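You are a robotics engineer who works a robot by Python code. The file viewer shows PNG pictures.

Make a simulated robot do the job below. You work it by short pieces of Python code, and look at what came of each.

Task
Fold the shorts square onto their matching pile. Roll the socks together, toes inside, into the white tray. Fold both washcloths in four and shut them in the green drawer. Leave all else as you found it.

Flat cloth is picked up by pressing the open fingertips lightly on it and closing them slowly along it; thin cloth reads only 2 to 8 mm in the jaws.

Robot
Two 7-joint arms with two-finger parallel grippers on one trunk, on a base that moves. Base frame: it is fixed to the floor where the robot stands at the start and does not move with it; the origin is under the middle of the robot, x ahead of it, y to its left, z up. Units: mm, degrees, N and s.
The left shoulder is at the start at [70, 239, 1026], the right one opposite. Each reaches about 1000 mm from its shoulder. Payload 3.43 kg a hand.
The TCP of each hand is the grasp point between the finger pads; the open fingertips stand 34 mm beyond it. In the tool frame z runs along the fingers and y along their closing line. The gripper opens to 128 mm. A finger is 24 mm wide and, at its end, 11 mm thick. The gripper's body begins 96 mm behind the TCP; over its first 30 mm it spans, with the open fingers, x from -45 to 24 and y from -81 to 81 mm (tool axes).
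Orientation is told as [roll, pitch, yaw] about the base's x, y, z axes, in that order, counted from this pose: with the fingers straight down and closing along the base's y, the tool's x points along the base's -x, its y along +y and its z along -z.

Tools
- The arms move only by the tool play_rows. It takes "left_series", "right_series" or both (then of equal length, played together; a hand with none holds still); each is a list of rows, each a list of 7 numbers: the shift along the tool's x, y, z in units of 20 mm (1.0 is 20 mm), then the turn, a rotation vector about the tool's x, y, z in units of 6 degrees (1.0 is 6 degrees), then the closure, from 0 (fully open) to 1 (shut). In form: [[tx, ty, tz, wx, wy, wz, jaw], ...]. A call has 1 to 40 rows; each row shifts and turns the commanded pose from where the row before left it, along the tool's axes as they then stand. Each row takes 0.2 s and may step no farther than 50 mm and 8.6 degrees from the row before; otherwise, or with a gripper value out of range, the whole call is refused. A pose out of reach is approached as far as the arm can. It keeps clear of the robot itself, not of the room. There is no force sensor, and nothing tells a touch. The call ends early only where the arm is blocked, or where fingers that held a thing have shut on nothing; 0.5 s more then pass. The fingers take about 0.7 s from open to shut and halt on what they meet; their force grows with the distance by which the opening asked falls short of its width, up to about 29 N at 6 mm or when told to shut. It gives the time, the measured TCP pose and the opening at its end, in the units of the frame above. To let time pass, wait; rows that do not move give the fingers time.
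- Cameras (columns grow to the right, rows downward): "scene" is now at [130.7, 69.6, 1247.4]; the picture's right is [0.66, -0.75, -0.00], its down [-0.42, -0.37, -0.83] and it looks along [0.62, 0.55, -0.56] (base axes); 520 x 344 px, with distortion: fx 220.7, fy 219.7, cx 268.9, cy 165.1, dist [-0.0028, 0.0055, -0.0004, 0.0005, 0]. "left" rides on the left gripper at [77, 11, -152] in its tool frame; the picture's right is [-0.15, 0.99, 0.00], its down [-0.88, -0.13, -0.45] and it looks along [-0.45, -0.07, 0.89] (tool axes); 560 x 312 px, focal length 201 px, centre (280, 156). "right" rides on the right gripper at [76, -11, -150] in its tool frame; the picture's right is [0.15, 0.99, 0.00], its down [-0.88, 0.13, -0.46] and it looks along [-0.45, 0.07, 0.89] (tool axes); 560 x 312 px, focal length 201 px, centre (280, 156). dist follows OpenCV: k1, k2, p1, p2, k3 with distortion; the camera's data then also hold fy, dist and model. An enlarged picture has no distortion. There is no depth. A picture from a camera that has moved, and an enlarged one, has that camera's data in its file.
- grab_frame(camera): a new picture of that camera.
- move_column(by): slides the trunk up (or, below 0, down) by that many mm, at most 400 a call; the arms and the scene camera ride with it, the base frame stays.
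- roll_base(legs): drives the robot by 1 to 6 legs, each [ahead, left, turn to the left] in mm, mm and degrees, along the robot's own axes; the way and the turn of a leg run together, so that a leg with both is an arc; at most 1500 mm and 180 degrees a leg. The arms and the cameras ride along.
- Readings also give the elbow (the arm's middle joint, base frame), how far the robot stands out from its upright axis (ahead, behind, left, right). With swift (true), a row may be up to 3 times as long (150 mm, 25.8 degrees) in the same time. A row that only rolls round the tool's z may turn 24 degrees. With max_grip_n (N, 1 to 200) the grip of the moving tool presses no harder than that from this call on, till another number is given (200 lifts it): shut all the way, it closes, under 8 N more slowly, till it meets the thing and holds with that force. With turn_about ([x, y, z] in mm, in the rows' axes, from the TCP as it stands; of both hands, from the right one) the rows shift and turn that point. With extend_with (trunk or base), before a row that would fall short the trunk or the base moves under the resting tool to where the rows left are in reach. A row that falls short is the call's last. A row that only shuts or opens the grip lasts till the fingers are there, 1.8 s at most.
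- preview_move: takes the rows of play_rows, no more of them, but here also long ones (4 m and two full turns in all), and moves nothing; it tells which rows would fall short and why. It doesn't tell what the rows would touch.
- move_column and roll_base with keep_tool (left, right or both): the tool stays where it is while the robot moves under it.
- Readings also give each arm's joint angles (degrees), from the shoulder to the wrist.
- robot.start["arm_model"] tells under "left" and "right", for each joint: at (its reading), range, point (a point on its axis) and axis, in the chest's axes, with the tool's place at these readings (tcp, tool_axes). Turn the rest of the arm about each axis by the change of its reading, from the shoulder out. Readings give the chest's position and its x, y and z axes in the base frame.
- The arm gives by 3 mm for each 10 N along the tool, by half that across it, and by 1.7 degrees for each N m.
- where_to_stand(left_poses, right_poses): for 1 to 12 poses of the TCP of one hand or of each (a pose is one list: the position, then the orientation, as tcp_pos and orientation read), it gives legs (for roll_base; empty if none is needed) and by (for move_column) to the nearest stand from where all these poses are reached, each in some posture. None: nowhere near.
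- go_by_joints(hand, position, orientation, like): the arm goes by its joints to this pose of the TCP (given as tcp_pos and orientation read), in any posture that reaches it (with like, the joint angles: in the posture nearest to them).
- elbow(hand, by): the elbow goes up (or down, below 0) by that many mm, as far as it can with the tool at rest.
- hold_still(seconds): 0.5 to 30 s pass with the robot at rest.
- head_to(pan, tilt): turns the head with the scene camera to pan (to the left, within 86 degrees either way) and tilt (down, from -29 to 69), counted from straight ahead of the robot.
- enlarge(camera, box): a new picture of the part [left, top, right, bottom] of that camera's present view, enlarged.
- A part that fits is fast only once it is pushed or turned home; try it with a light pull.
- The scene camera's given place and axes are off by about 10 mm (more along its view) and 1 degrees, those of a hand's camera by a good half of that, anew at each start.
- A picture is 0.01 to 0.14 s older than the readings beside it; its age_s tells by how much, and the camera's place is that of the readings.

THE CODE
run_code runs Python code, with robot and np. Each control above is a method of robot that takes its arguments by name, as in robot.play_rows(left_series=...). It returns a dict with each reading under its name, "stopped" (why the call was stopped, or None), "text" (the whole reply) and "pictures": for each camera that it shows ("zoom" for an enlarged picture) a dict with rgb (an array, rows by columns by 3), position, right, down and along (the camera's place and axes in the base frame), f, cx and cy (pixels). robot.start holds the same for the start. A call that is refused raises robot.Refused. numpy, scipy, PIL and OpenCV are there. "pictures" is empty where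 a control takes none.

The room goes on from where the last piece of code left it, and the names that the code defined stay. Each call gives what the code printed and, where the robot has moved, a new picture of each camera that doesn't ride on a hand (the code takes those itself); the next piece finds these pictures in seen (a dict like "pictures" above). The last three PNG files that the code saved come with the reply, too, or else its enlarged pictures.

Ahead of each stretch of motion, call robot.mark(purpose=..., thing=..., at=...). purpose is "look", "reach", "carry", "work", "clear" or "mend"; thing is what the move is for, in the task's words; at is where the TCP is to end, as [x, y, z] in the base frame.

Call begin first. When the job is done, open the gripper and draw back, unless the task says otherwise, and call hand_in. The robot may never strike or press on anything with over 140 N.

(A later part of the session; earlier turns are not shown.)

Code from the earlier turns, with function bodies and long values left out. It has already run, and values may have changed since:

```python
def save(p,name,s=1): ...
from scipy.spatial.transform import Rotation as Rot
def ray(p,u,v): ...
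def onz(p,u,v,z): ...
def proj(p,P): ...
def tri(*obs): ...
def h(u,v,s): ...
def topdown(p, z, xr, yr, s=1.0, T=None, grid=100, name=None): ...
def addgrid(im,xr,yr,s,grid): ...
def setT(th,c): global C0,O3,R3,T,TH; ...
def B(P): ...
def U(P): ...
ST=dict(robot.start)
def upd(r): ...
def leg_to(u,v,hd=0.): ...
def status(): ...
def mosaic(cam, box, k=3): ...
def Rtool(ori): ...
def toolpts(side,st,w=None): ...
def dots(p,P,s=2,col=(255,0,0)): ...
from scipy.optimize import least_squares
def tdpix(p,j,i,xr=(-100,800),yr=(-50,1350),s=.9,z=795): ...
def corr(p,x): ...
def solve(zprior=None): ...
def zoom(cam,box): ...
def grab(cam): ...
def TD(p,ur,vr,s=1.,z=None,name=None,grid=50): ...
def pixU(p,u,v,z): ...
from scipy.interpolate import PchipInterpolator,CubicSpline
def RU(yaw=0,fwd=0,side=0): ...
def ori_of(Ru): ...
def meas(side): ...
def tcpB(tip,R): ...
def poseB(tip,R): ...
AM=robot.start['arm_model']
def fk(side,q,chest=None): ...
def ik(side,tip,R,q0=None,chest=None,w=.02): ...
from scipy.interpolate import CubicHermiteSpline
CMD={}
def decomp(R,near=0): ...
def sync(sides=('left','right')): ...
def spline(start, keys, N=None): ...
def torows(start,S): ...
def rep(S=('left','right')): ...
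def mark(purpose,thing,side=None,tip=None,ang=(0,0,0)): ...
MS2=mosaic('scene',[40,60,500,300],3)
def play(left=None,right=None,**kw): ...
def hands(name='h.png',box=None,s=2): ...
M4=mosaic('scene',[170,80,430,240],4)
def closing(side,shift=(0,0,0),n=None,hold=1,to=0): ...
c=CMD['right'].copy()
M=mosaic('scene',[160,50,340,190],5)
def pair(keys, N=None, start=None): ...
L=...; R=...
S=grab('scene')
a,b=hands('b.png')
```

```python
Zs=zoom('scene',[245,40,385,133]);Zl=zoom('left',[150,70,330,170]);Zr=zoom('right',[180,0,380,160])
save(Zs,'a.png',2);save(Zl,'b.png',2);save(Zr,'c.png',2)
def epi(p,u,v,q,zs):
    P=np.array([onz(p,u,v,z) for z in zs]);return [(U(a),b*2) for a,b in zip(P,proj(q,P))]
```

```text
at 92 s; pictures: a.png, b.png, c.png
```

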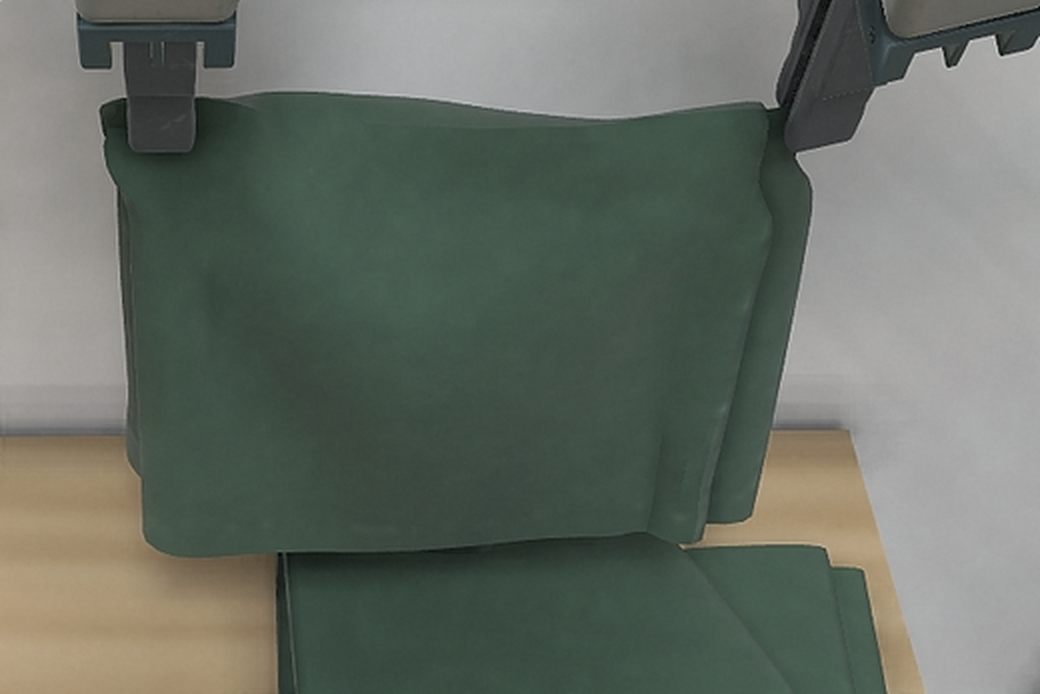

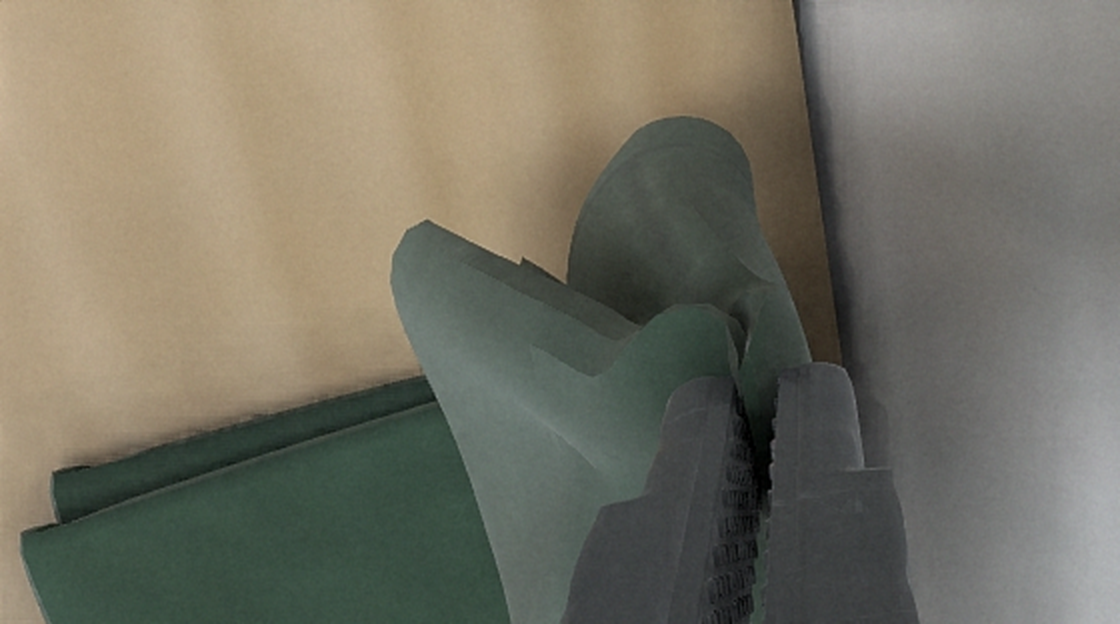

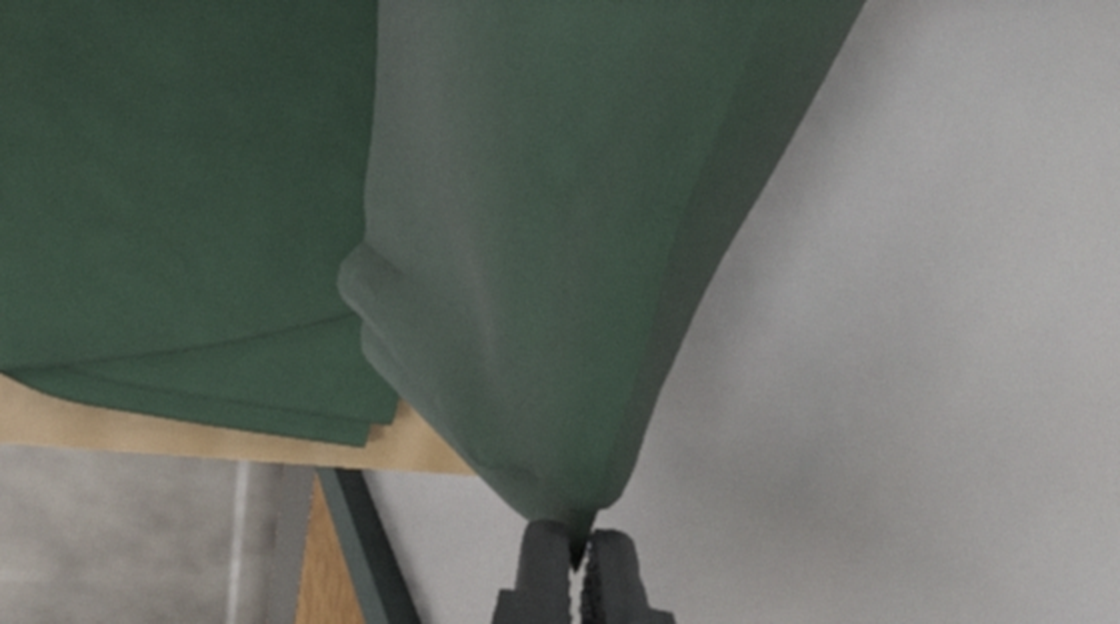

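```python
def tr(*o):
    X,e=tri(*[(p,*h(u,v,s)) for p,u,v,s in o]);return U(X),e
print('hem inner',tr((Zs,146,540,2),(Zl,425,222,2)))
print('waist spine',tr((Zs,130,462,2),(Zl,680,118,2)))
print('hem outer top',tr((Zs,695,542,2),(Zr,345,275,2)))
print('hem outer low',tr((Zs,750,517,2),(Zr,365,352,2)))
for z in (830,850,870,890): print(z,U(onz(Zl,*h(680,118,2),z)),U(onz(Zl,*h(750,160,2),z)),U(onz(Zl,*h(580,230,2),z)))
rep()
```

```text
hem inner (array([538.1, 406.3, 884.5]), [0.1, 0.1])
waist spine (array([635.9, 415.1, 840.3]), [1.1, 1.1])
hem outer top (array([533.9, 143. , 884.5]), [3.7, 3.7])
hem outer low (array([547.5, 112.5, 886.8]), [1.7, 1.7])
830 [639.6 412.6 830. ] [663.3 393.  830. ] [595.2 382.7 830. ]
850 [633.1 415.3 850. ] [655.8 396.5 850. ] [590.8 386.7 850. ]
870 [626.7 417.9 870. ] [648.3 400.1 870. ] [586.3 390.7 870. ]
890 [620.2 420.6 890. ] [640.7 403.6 890. ] [581.8 394.7 890. ]
left t 90.0 tip [ 560.7  397.2 1093.4] err [0. 0. 0.] ang [-90.   25.    0.1] w 5.6 q [ 92.  15. -89.  93.  67. -87. -11.]
right t 90.0 tip [ 557.6  147.7 1094.6] err [0. 0. 0.] ang [-85.8  25.2  -9.8] w 5.8 q [  74.   38.  -63.  106.   54. -104.  139.]
at 92 s; pictures: none, as the robot has not moved
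```

```python
mark('carry','shorts',tip=[410,314,841],ang=(-90,50,0))
L,R=pair([(8,[655,190,1080,-90,124.5,-90,32,0,-87,32,-8]),(11,[657,189,1036,-90,124.5,-90,34,0,-88,34,-8]),(19,[527,189,946,-90,124.5,-90,44,0,-88,44,-6]),(28,[412,189,845,-90,124.5,-90,50,0,-88,50,-4])])
play(left=L,right=R,preview=True)
for sd,A in(('left',L),('right',R)):
    q=None
    for s_ in A[::4].tolist()+[A[-1].tolist()]:
        q,e=ik(sd,np.array(s_[:3]),RU(*s_[3:6]),q)
        print(sd,np.array(s_[:6]),q,round(e,1),fk(sd,q)[2][3])
```

```text
{'left': (np.float64(24.8), np.float64(1.4)), 'right': (np.float64(24.8), np.float64(1.5))} every row is in reach
left [ 564.6  393.7 1093.8  -90.    25.2    0.1] [ 91.6  14.5 -88.8  91.9  66.9 -86.  -12.2] 0.0 [ 343.7  714.3 1328.7]
left [ 623.8  341.3 1088.6  -90.    28.9    0. ] [ 91.    5.6 -90.1  76.3  63.4 -80.9 -17.2] 0.0 [ 350.6  647.8 1323.5]
left [ 656.   314.  1069.9  -90.    32.7    0. ] [ 89.3   0.7 -91.8  68.1  59.2 -76.1 -18.4] 0.0 [ 350.   611.5 1309.6]
left [ 642.1  313.5 1011.5  -90.    36.2    0. ] [ 84.7   1.9 -95.5  73.6  50.7 -73.7 -10.5] 0.0 [ 348.3  620.7 1272.9]
left [563.4 313.5 967.8 -90.   41.8   0. ] [ 79.9   4.8 -99.8  91.7  37.1 -81.4   5.8] 0.0 [ 343.   642.7 1235.2]
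left [495.1 313.5 919.7 -90.   45.8   0. ] [  74.2    4.4 -105.1  101.    26.1  -88.9   16.3] 0.0 [ 331.9  639.9 1190.6]
left [432.3 313.5 863.7 -90.   49.    0. ] [  67.3    2.3 -111.6  104.5   16.   -95.1   24. ] 0.0 [ 312.2  626.  1138.9]
left [412.  313.5 845.  -90.   50.    0. ] [  64.8    1.5 -113.8  104.7   12.9  -97.    26.1] 0.0 [ 303.6  620.1 1121.6]
right [ 561.6  144.2 1093.8  -85.8   25.4   -9.7] [  73.9   38.3  -63.5  104.6   53.7 -103.   138. ] 0.0 [ 267.5  -82.7 1230.3]
right [ 622.9   92.2 1088.6  -86.3   29.    -8.6] [ 73.5  40.7 -62.9  94.7  51.3 -92.5 128.8] 0.0 [ 256.6  -97.8 1230.9]
right [ 656.    65.  1069.9  -87.4   32.7   -8. ] [ 71.3  41.8 -62.6  89.8  48.4 -84.3 125.9] 0.0 [ 248.6 -104.2 1220.1]
right [ 642.1   64.5 1011.5  -88.    36.2   -7.8] [ 64.2  44.4 -63.5  94.6  41.9 -77.6 131.1] 0.0 [ 223.3 -119.  1185.3]
right [563.4  64.5 967.8 -88.   41.8  -6.6] [ 53.2  52.8 -63.6 111.7  31.  -73.8 142.9] 0.0 [ 157.7 -163.9 1156.7]
right [495.1  64.5 919.7 -88.   45.8  -5.5] [ 41.8  58.1 -64.7 121.3  17.3 -69.7 153.1] 0.0 [ 101.2 -188.5 1136.2]
right [432.3  64.5 863.7 -88.   49.   -4.4] [ 29.7  60.8 -66.6 124.9   0.6 -65.4 163.2] 0.0 [  50.9 -199.7 1116.3]
right [412.   64.5 845.  -88.   50.   -4. ] [ 25.7  61.2 -67.2 125.1  -5.3 -64.1 166.6] 0.0 [  35.4 -201.3 1109.8]
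at 92 s; pictures: scene
```

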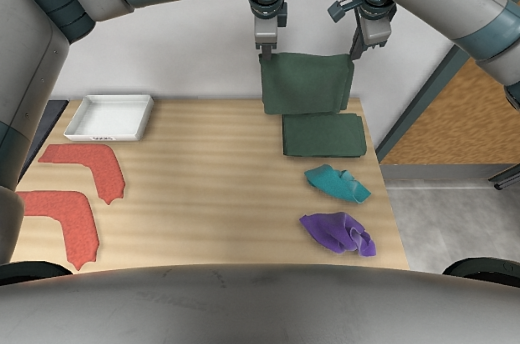

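```python
play(left=L[:19],right=R[:19])
Zs=zoom('scene',[245,60,385,170]);save(Zs,'a.png',2)
a,b=hands('b.png')
```

```text
left t 96.4 tip [527.1 312.4 946.1] err [ 0.1 -1.1  0.1] ang [-90.2  43.8  -0.3] w 5.4 q [  78.    5. -103.   98.   32.  -85.   13.]
right t 96.4 tip [526.6  63.6 946. ] err [-0.4 -0.9  0. ] ang [-88.2  43.9  -5.8] w 2.7 q [ 48.  56. -64. 118.  25. -72. 149.]
at 97 s; pictures: scene, a.png, b.png
```

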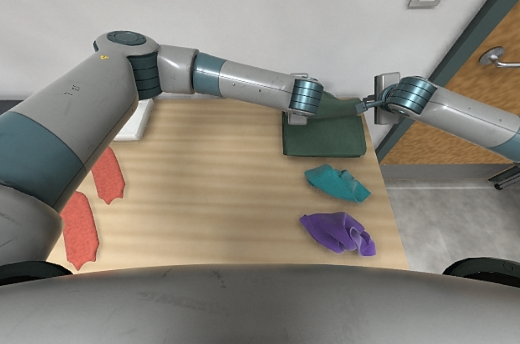

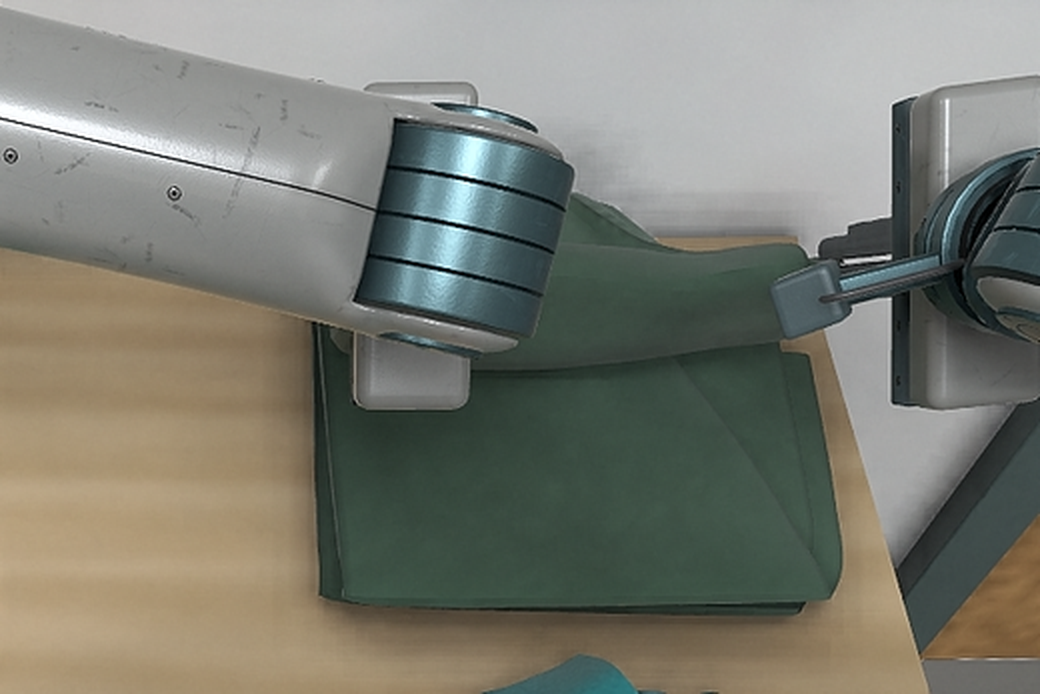

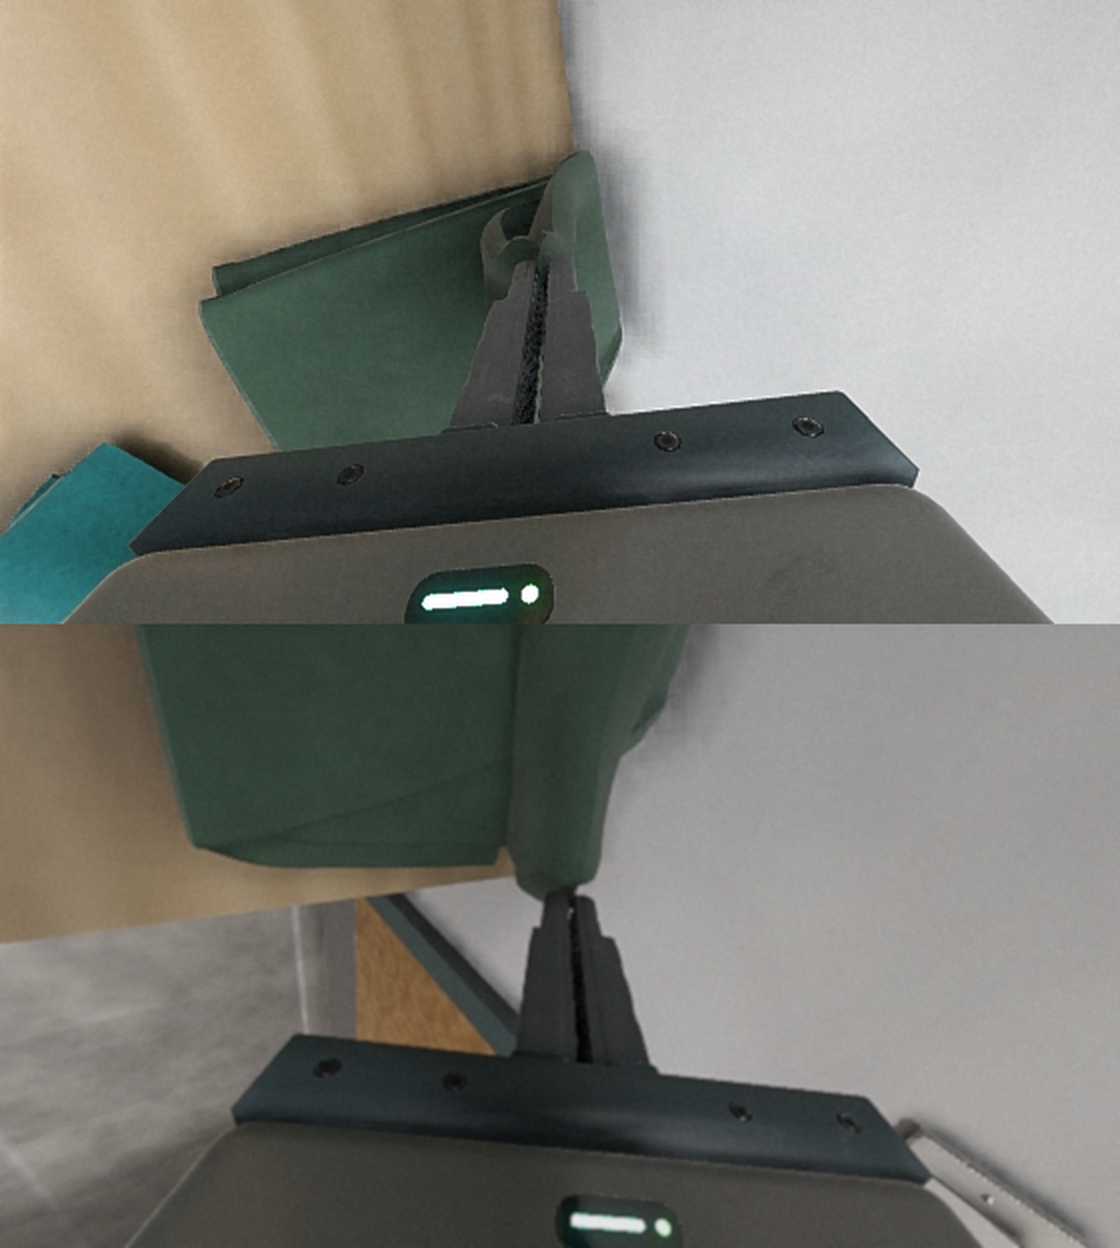

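```python
play(left=L[19:],right=R[19:])
Zs=zoom('scene',[245,70,385,180]);save(Zs,'a.png',2)
a,b=hands('b.png')
```

```text
left t 99.1 tip [412.6 312.7 845.8] err [ 0.6 -0.8  0.8] ang [-89.8  50.4   0.2] w 5.6 q [  66.    1. -115.  105.   14.  -97.   28.]
right t 99.1 tip [412.   63.5 844.8] err [-0.  -1.  -0.2] ang [-88.   50.1  -4. ] w 2.7 q [ 13.  58. -51. 125.  -4. -63. 157.]
at 99 s; pictures: scene, a.png, b.png
```

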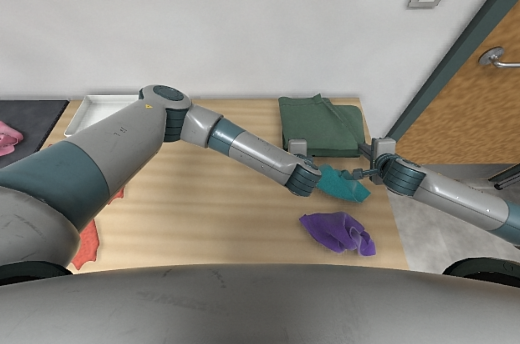

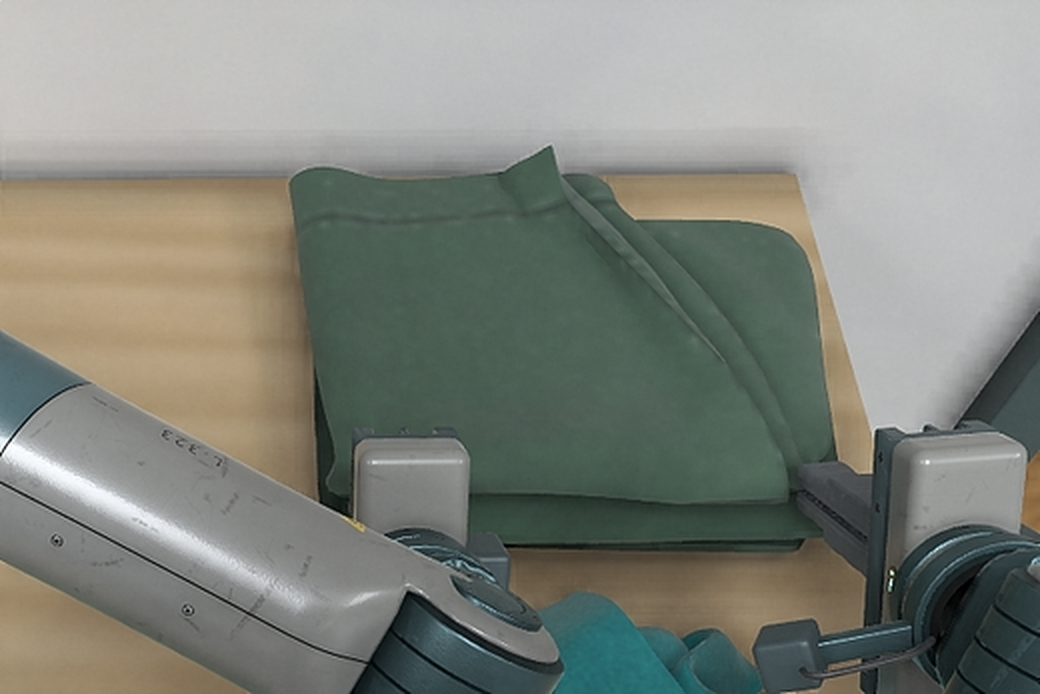

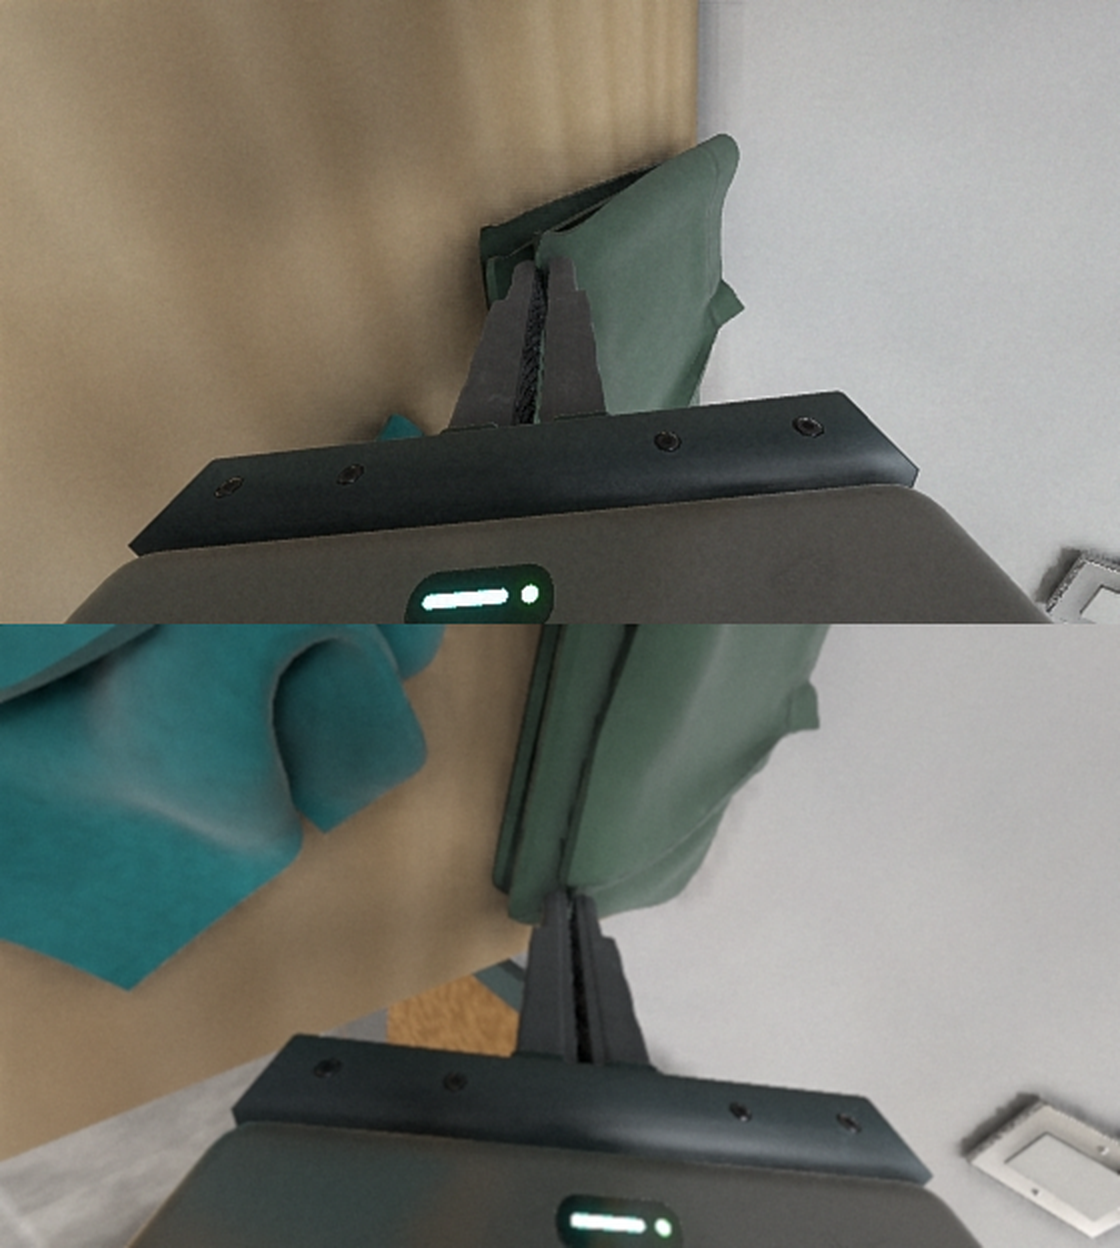

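```python
a1=TD(Zs,(330,730),(-20,400),1.5,z=840);a2=TD(M4,(330,730),(-20,400),1.5,z=826)
save(np.hstack([a1,a2]),'a.png')
Zl=zoom('left',[200,50,400,190]);save(Zl,'b.png',2)
print(tr((Zs,552,147,2),(a,744,308,2)),tr((Zs,310,168,2),(a,731,137,2)))
```

```text
(array([647.5, 189.1, 872. ]), [0.6, 0.6]) (array([654.6, 342.7, 850.1]), [4.3, 4.3])
at 99 s; pictures: a.png, b.png
```

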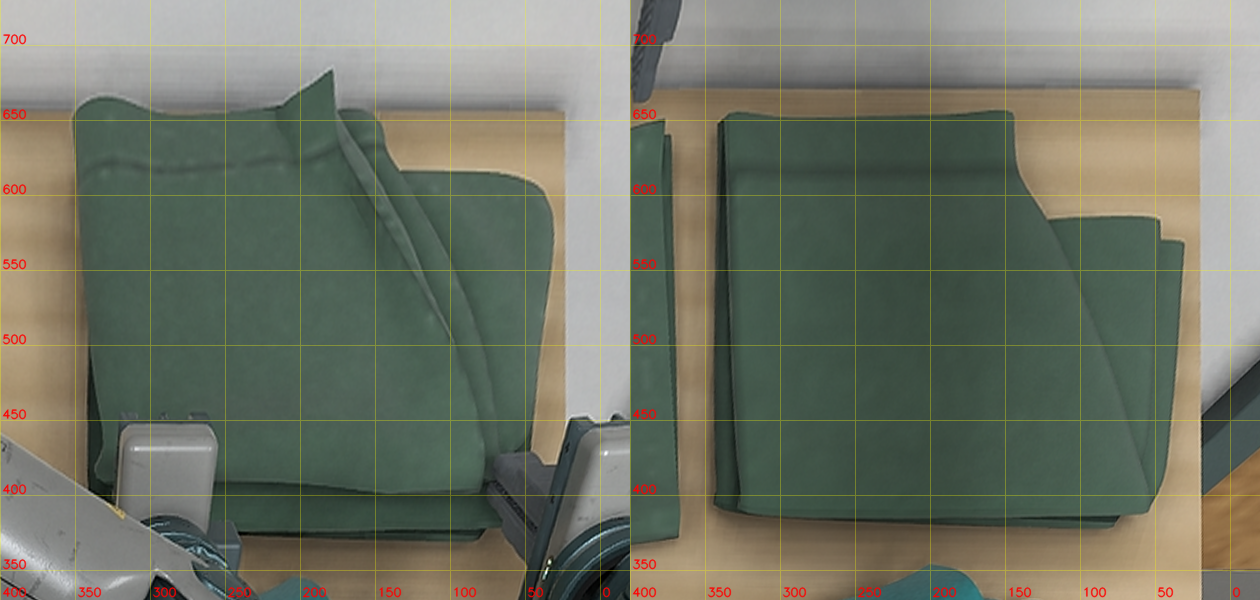

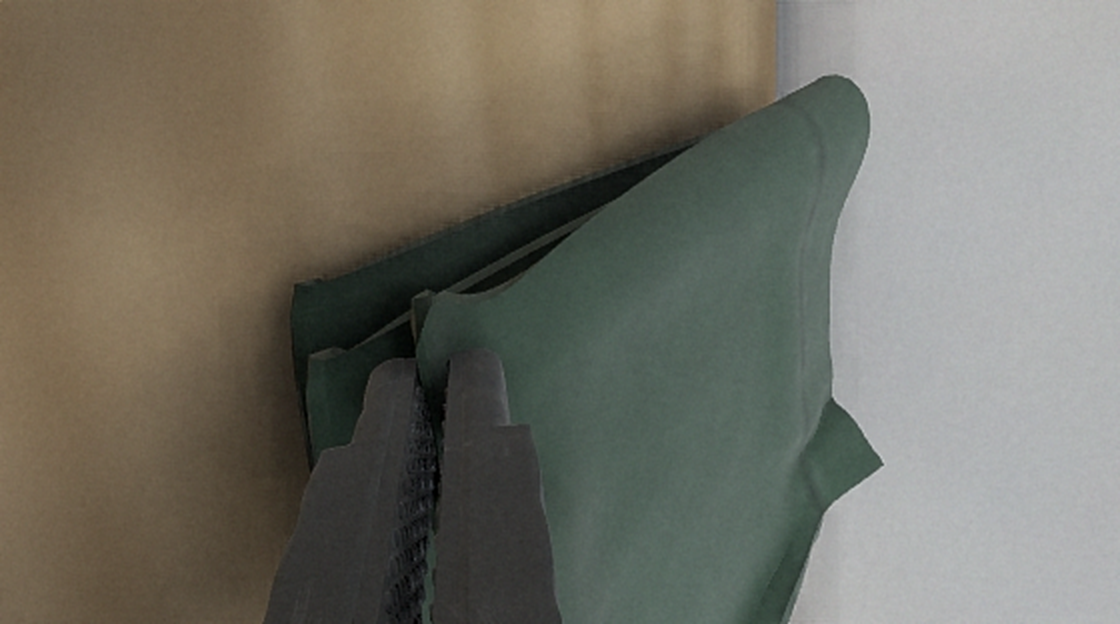

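```python
play(left=[(3,[402,313,841])],right=[(3,[402,64,841])],quiet=True)
mark('clear','shorts',tip=[350,313,900],ang=(-90,40,0))
play(left=[(2,[400,313,843,-90,50,0,14]),(8,[350,320,895,-90,42,0,24])],right=[(2,[400,64,843,-88,50,-4,14]),(8,[360,62,895,-86,42,-4,24])])
Zs=zoom('scene',[255,80,385,170]);save(Zs,'a.png',2)
a,b=hands('b.png')
```

```text
left t 103.6 tip [350.7 318.6 894.3] err [ 0.7 -1.4 -0.7] ang [-90.4  42.1  -0.2] w 23.0 q [  68.    2. -109.  117.   25. -106.   27.]
right t 103.6 tip [359.1  60.9 894.4] err [-0.9 -1.1 -0.6] ang [-86.   42.1  -3.9] w 24.1 q [ 12.  62. -43. 138.  11. -76. 149.]
at 104 s; pictures: scene, a.png, b.png
```

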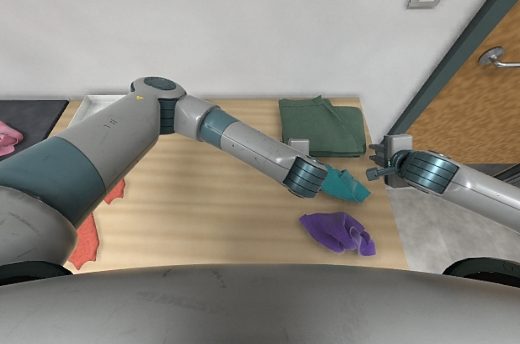

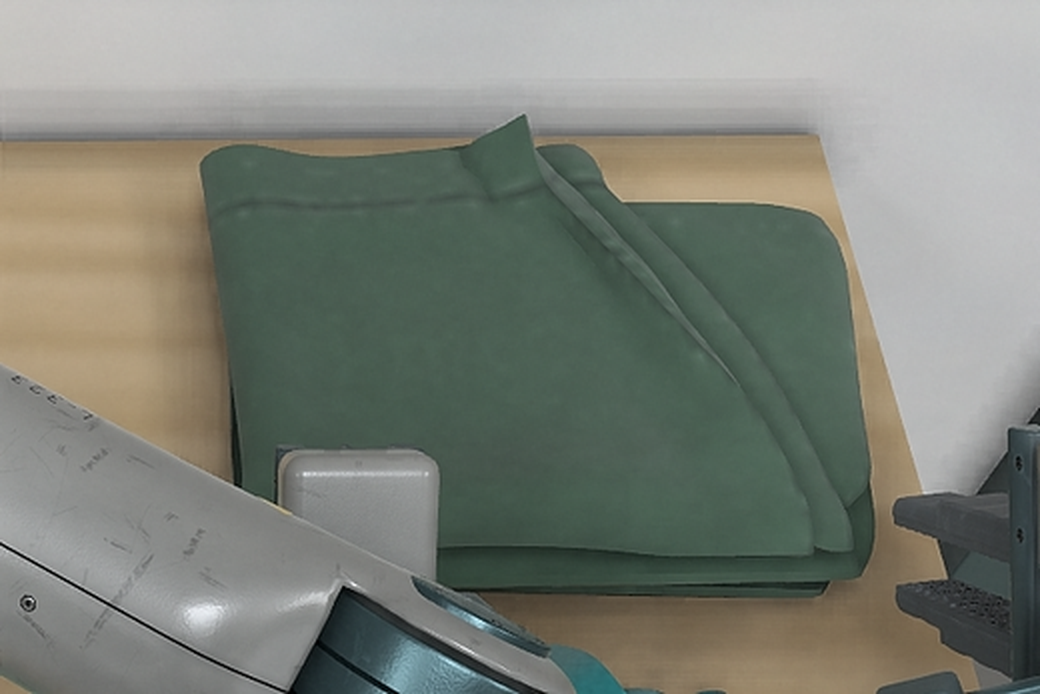

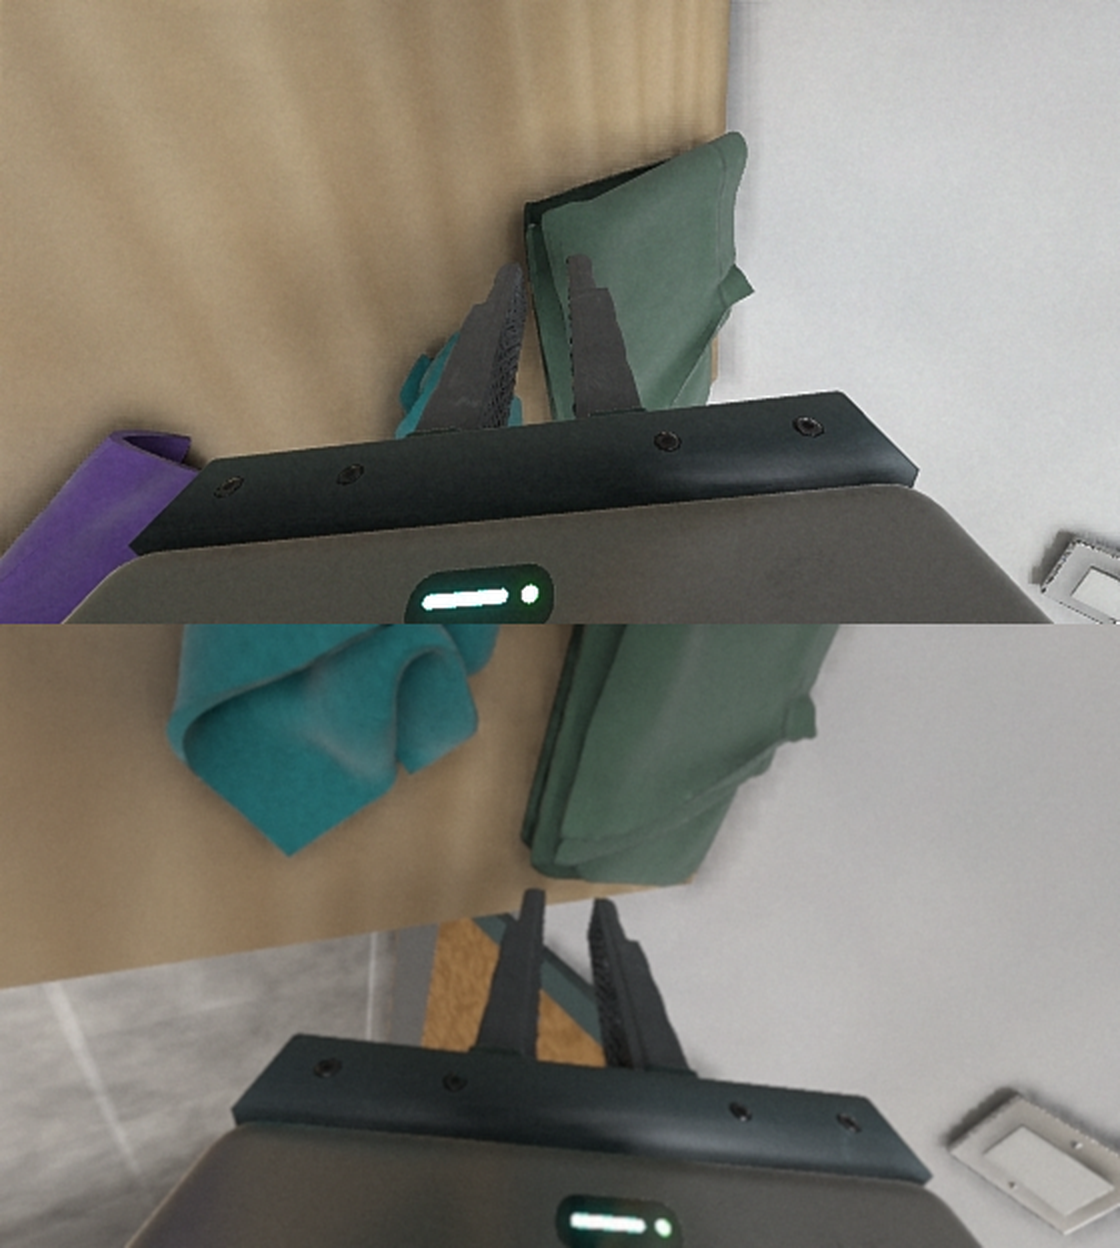

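```python
sync()
mark('work','shorts',tip=[590,143,838],ang=(-63,0,0))
KR=[(9,[560,200,880,-66,8,0,80]),(13,[590,208,841,-63,0,0,80]),(19,[590,146,840]),(21,[590,144,836.5]),(22,[590,144,836.5]),(29,[480,230,930,-58,0,0,44])]
KL=[(16,[470,640,930,0,0,0,44])]
play(left=KL,right=KR,preview=True)
play(left=KL,right=KR)
TD(MS2,(-50,750),(780,1330),1.5,name='b.png')
b=grab('right');save(b,'a.png',2)
```

```text
{'left': (np.float64(30.0), np.float64(8.4)), 'right': (np.float64(36.5), np.float64(5.3))} every row is in reach
left t 111.6 tip [468.1 641.3 929.3] err [-1.9  1.3 -0.7] ang [ 0.  -0.1 -0.4] w 41.8 q [ 64.  40. -68.  98.  71. -96.  53.]
right t 111.6 tip [481.3 230.  929.9] err [ 1.3  0.  -0.1] ang [-58.   -0.   -0.1] w 43.2 q [  61.   30.  -62.   94.   65. -103.  114.]
at 112 s; pictures: scene, b.png, a.png
```

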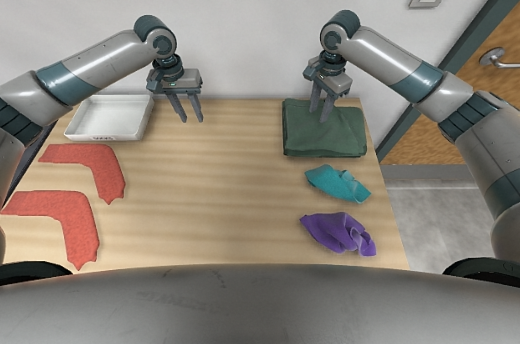

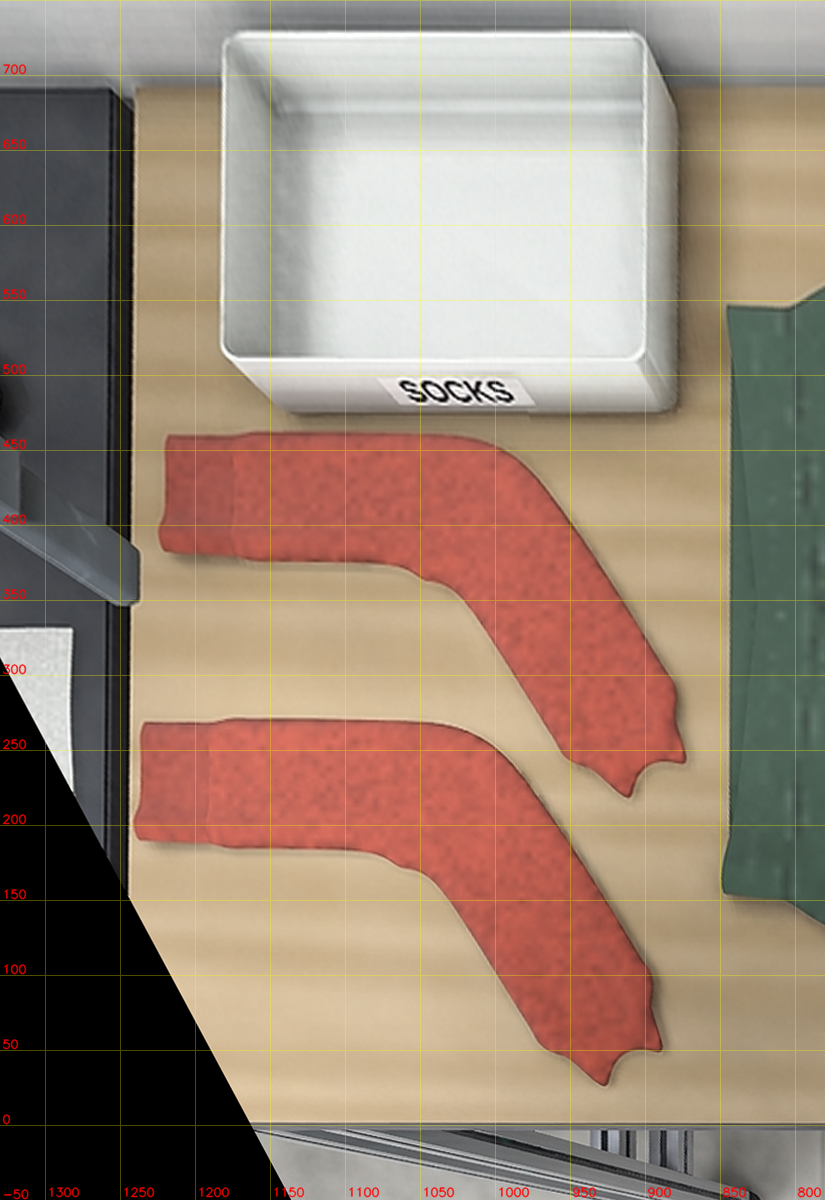

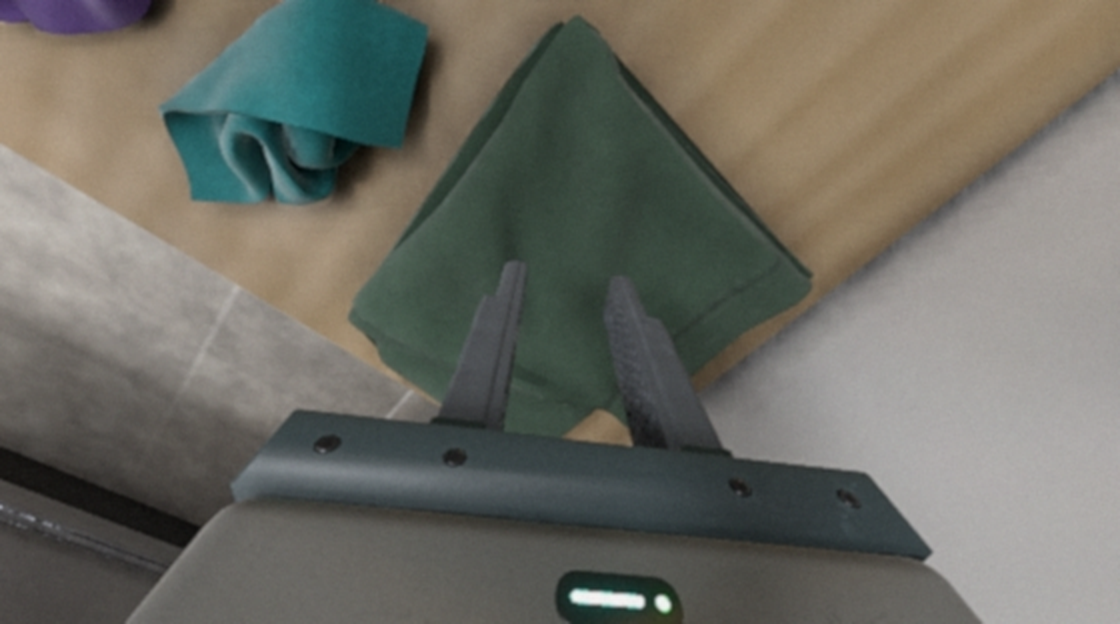

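```python
Zs=zoom('scene',[265,85,385,165]);save(Zs,'a.png',2)
MW=mosaic('scene',[285,150,405,265],6);save(MW,'b.png',1.5)
for sd in('left','right'): print(fk(sd,ST[sd+'_joint angles'])[0]-meas(sd)[0], np.degrees(Rot.from_matrix(fk(sd,ST[sd+'_joint angles'])[1]@meas(sd)[1].T).as_rotvec()))
def straight(side,chest,dirv,tipwant,q0):
    rg=np.array(AM[side]['range'])
    def f(x):
        p,R,_=fk(side,np.r_[x,0,0,0],chest)
        return np.r_[1000*(R[:,2]-dirv),(p[2]-tipwant[2]),.05*(p[:2]-tipwant[:2])]
    s=least_squares(f,q0,bounds=(rg[:4,0]+3,rg[:4,1]-3));return s.x
ch=[-275,1020,1316]
dv=np.array([.553,-.833,0])
for zt in(980,1030,1080):
  for q0 in([20,50,-50,100],):
    x=straight('left',ch,dv,np.array([200,900,zt]),q0)
    p,R,P=fk('left',np.r_[x,0,0,0],ch);print(zt,x,'tip',p,'z',R[:,2],'elbow',P[3])
    for j5,j7 in((0,0),(30,0),(0,30),(-162,-170),(162,170),(-162,170),(162,-170)):
        p,R,P=fk('left',np.r_[x,j5,0,j7],ch);print('  ',j5,j7,p,'toolx elev',np.degrees(np.arctan2(R[:,0]@np.array([.833,.553,0]),R[2,0])).round(), R[:,2].round(2))
```

```text
[-2.4 -1.9  2.9] [ 0.1 -0.3 -0. ]
[-2.6 -0.5  2. ] [ 0.1 -0.2  0. ]
980 [ 16.2  42.9 -53.4 117. ] tip [ 256.1 1036.1  979.6] z [ 0.6 -0.8  0. ] elbow [ -96.2 1530.4 1005.1]
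   0 0 [ 256.1 1036.1  979.6] toolx elev 142.0 [ 0.6 -0.8  0. ]
   30 0 [ 256.1 1036.1  979.6] toolx elev 172.0 [ 0.6 -0.8  0. ]
   0 30 [ 256.1 1036.1  979.6] toolx elev 172.0 [ 0.6 -0.8  0. ]
   -162 -170 [ 256.  1036.1  979.7] toolx elev 170.0 [ 0.6 -0.8 -0. ]
   162 170 [ 256.  1036.1  979.7] toolx elev 114.0 [ 0.6 -0.8 -0. ]
   -162 170 [ 256.  1036.1  979.7] toolx elev 150.0 [ 0.6 -0.8 -0. ]
   162 -170 [ 256.  1036.1  979.7] toolx elev 134.0 [ 0.6 -0.8 -0. ]
1030 [ 21.1  50.5 -53.  121. ] tip [ 271.  1079.2 1029.6] z [ 0.6 -0.8  0. ] elbow [ -84.1 1571.5 1052. ]
   0 0 [ 271.  1079.2 1029.6] toolx elev 134.0 [ 0.6 -0.8  0. ]
   30 0 [ 271.  1079.2 1029.6] toolx elev 164.0 [ 0.6 -0.8  0. ]
   0 30 [ 271.  1079.2 1029.6] toolx elev 164.0 [ 0.6 -0.8  0. ]
   -162 -170 [ 271.  1079.1 1029.7] toolx elev 162.0 [ 0.6 -0.8 -0. ]
   162 170 [ 270.9 1079.1 1029.7] toolx elev 106.0 [ 0.6 -0.8 -0. ]
   -162 170 [ 271.  1079.1 1029.7] toolx elev 142.0 [ 0.6 -0.8 -0. ]
   162 -170 [ 271.  1079.1 1029.7] toolx elev 126.0 [ 0.6 -0.8 -0. ]
1080 [ 26.6  57.  -53.2 124.3] tip [ 281.2 1111.8 1079.7] z [ 0.6 -0.8  0. ] elbow [ -76.2 1602.7 1098.7]
   0 0 [ 281.2 1111.8 1079.7] toolx elev 126.0 [ 0.6 -0.8  0. ]
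   30 0 [ 281.3 1111.8 1079.6] toolx elev 156.0 [ 0.6 -0.8  0. ]
   0 30 [ 281.3 1111.8 1079.6] toolx elev 156.0 [ 0.6 -0.8  0. ]
   -162 -170 [ 281.2 1111.8 1079.7] toolx elev 154.0 [ 0.6 -0.8 -0. ]
   162 170 [ 281.1 1111.8 1079.7] toolx elev 98.0 [ 0.6 -0.8 -0. ]
   -162 170 [ 281.2 1111.8 1079.7] toolx elev 134.0 [ 0.6 -0.8 -0. ]
   162 -170 [ 281.2 1111.8 1079.7] toolx elev 118.0 [ 0.6 -0.8 -0. ]
at 112 s; pictures: a.png, b.png
```

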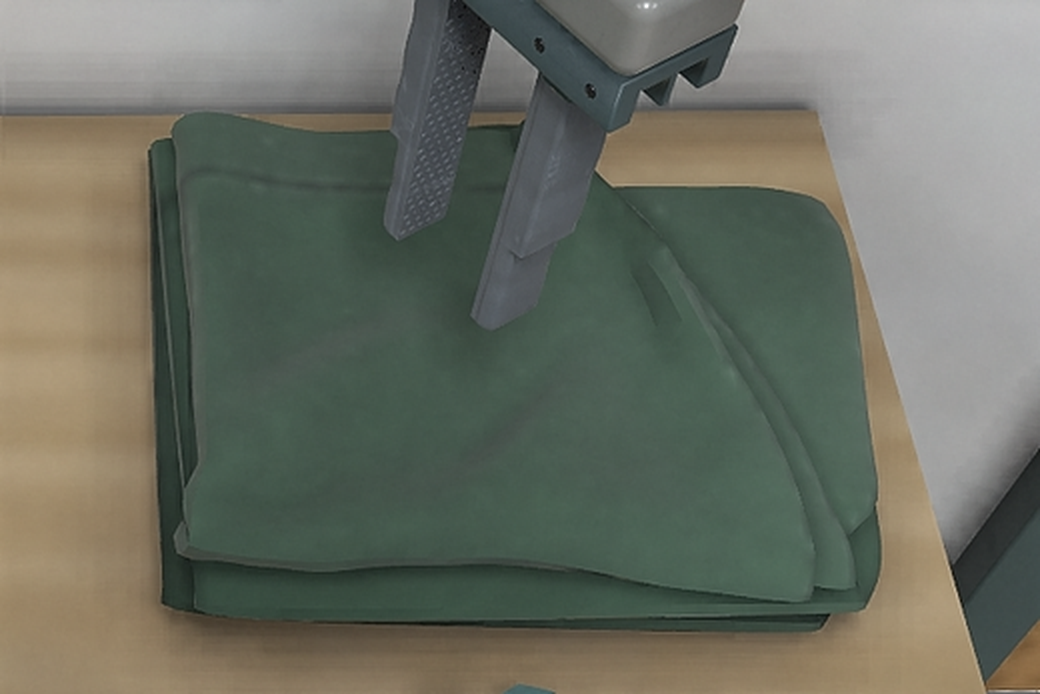

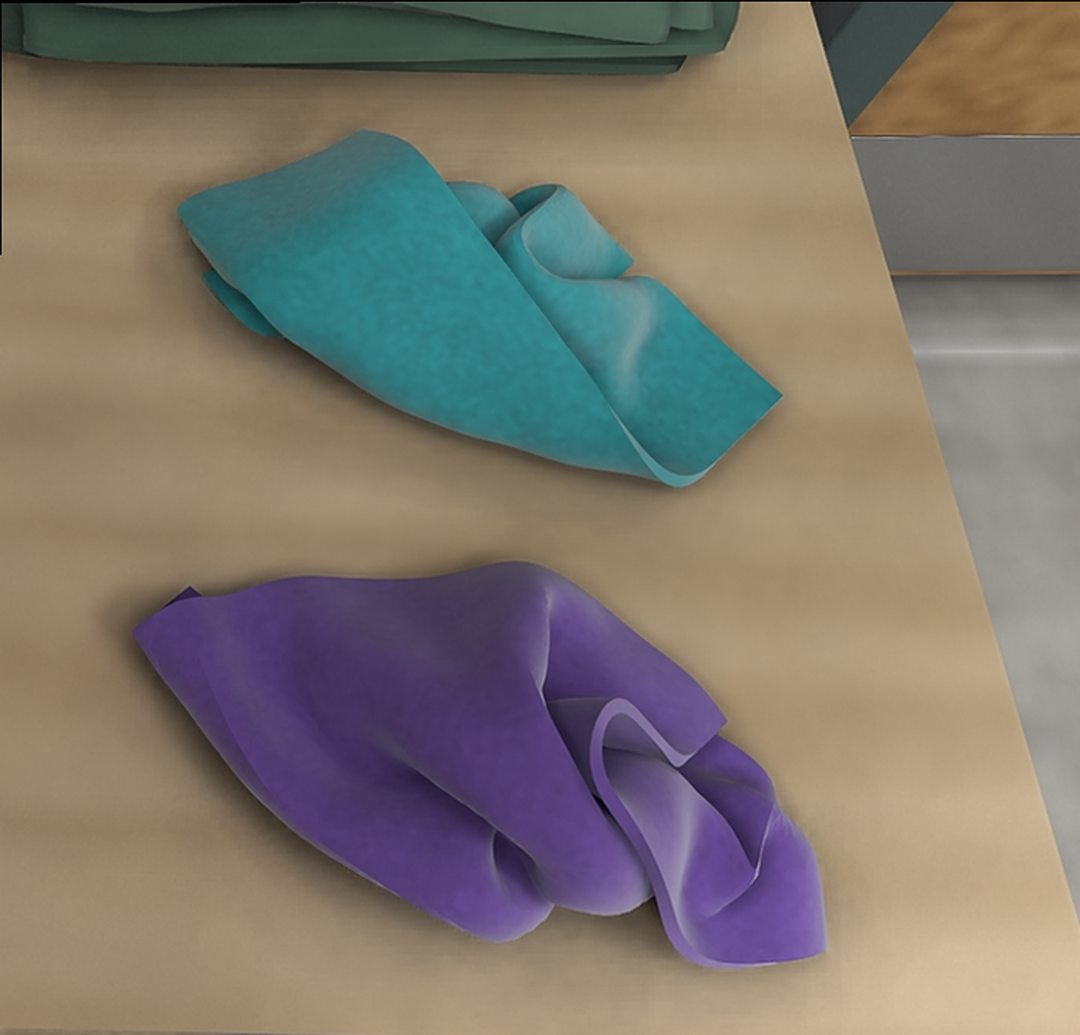

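```python
a1=TD(Zs,(330,730),(-20,400),1.5,z=838);a2=TD(M4,(330,730),(-20,400),1.5,z=826)
save(np.hstack([a1,a2]),'a.png')
Mr=mosaic('right',[160,0,420,230],3);TD(Mr,(330,730),(-20,400),2,z=836,name='b.png')
a=zoom('left',[0,80,240,240]);save(a,'c.png',2)
```

```text
at 112 s; pictures: a.png, b.png, c.png
```

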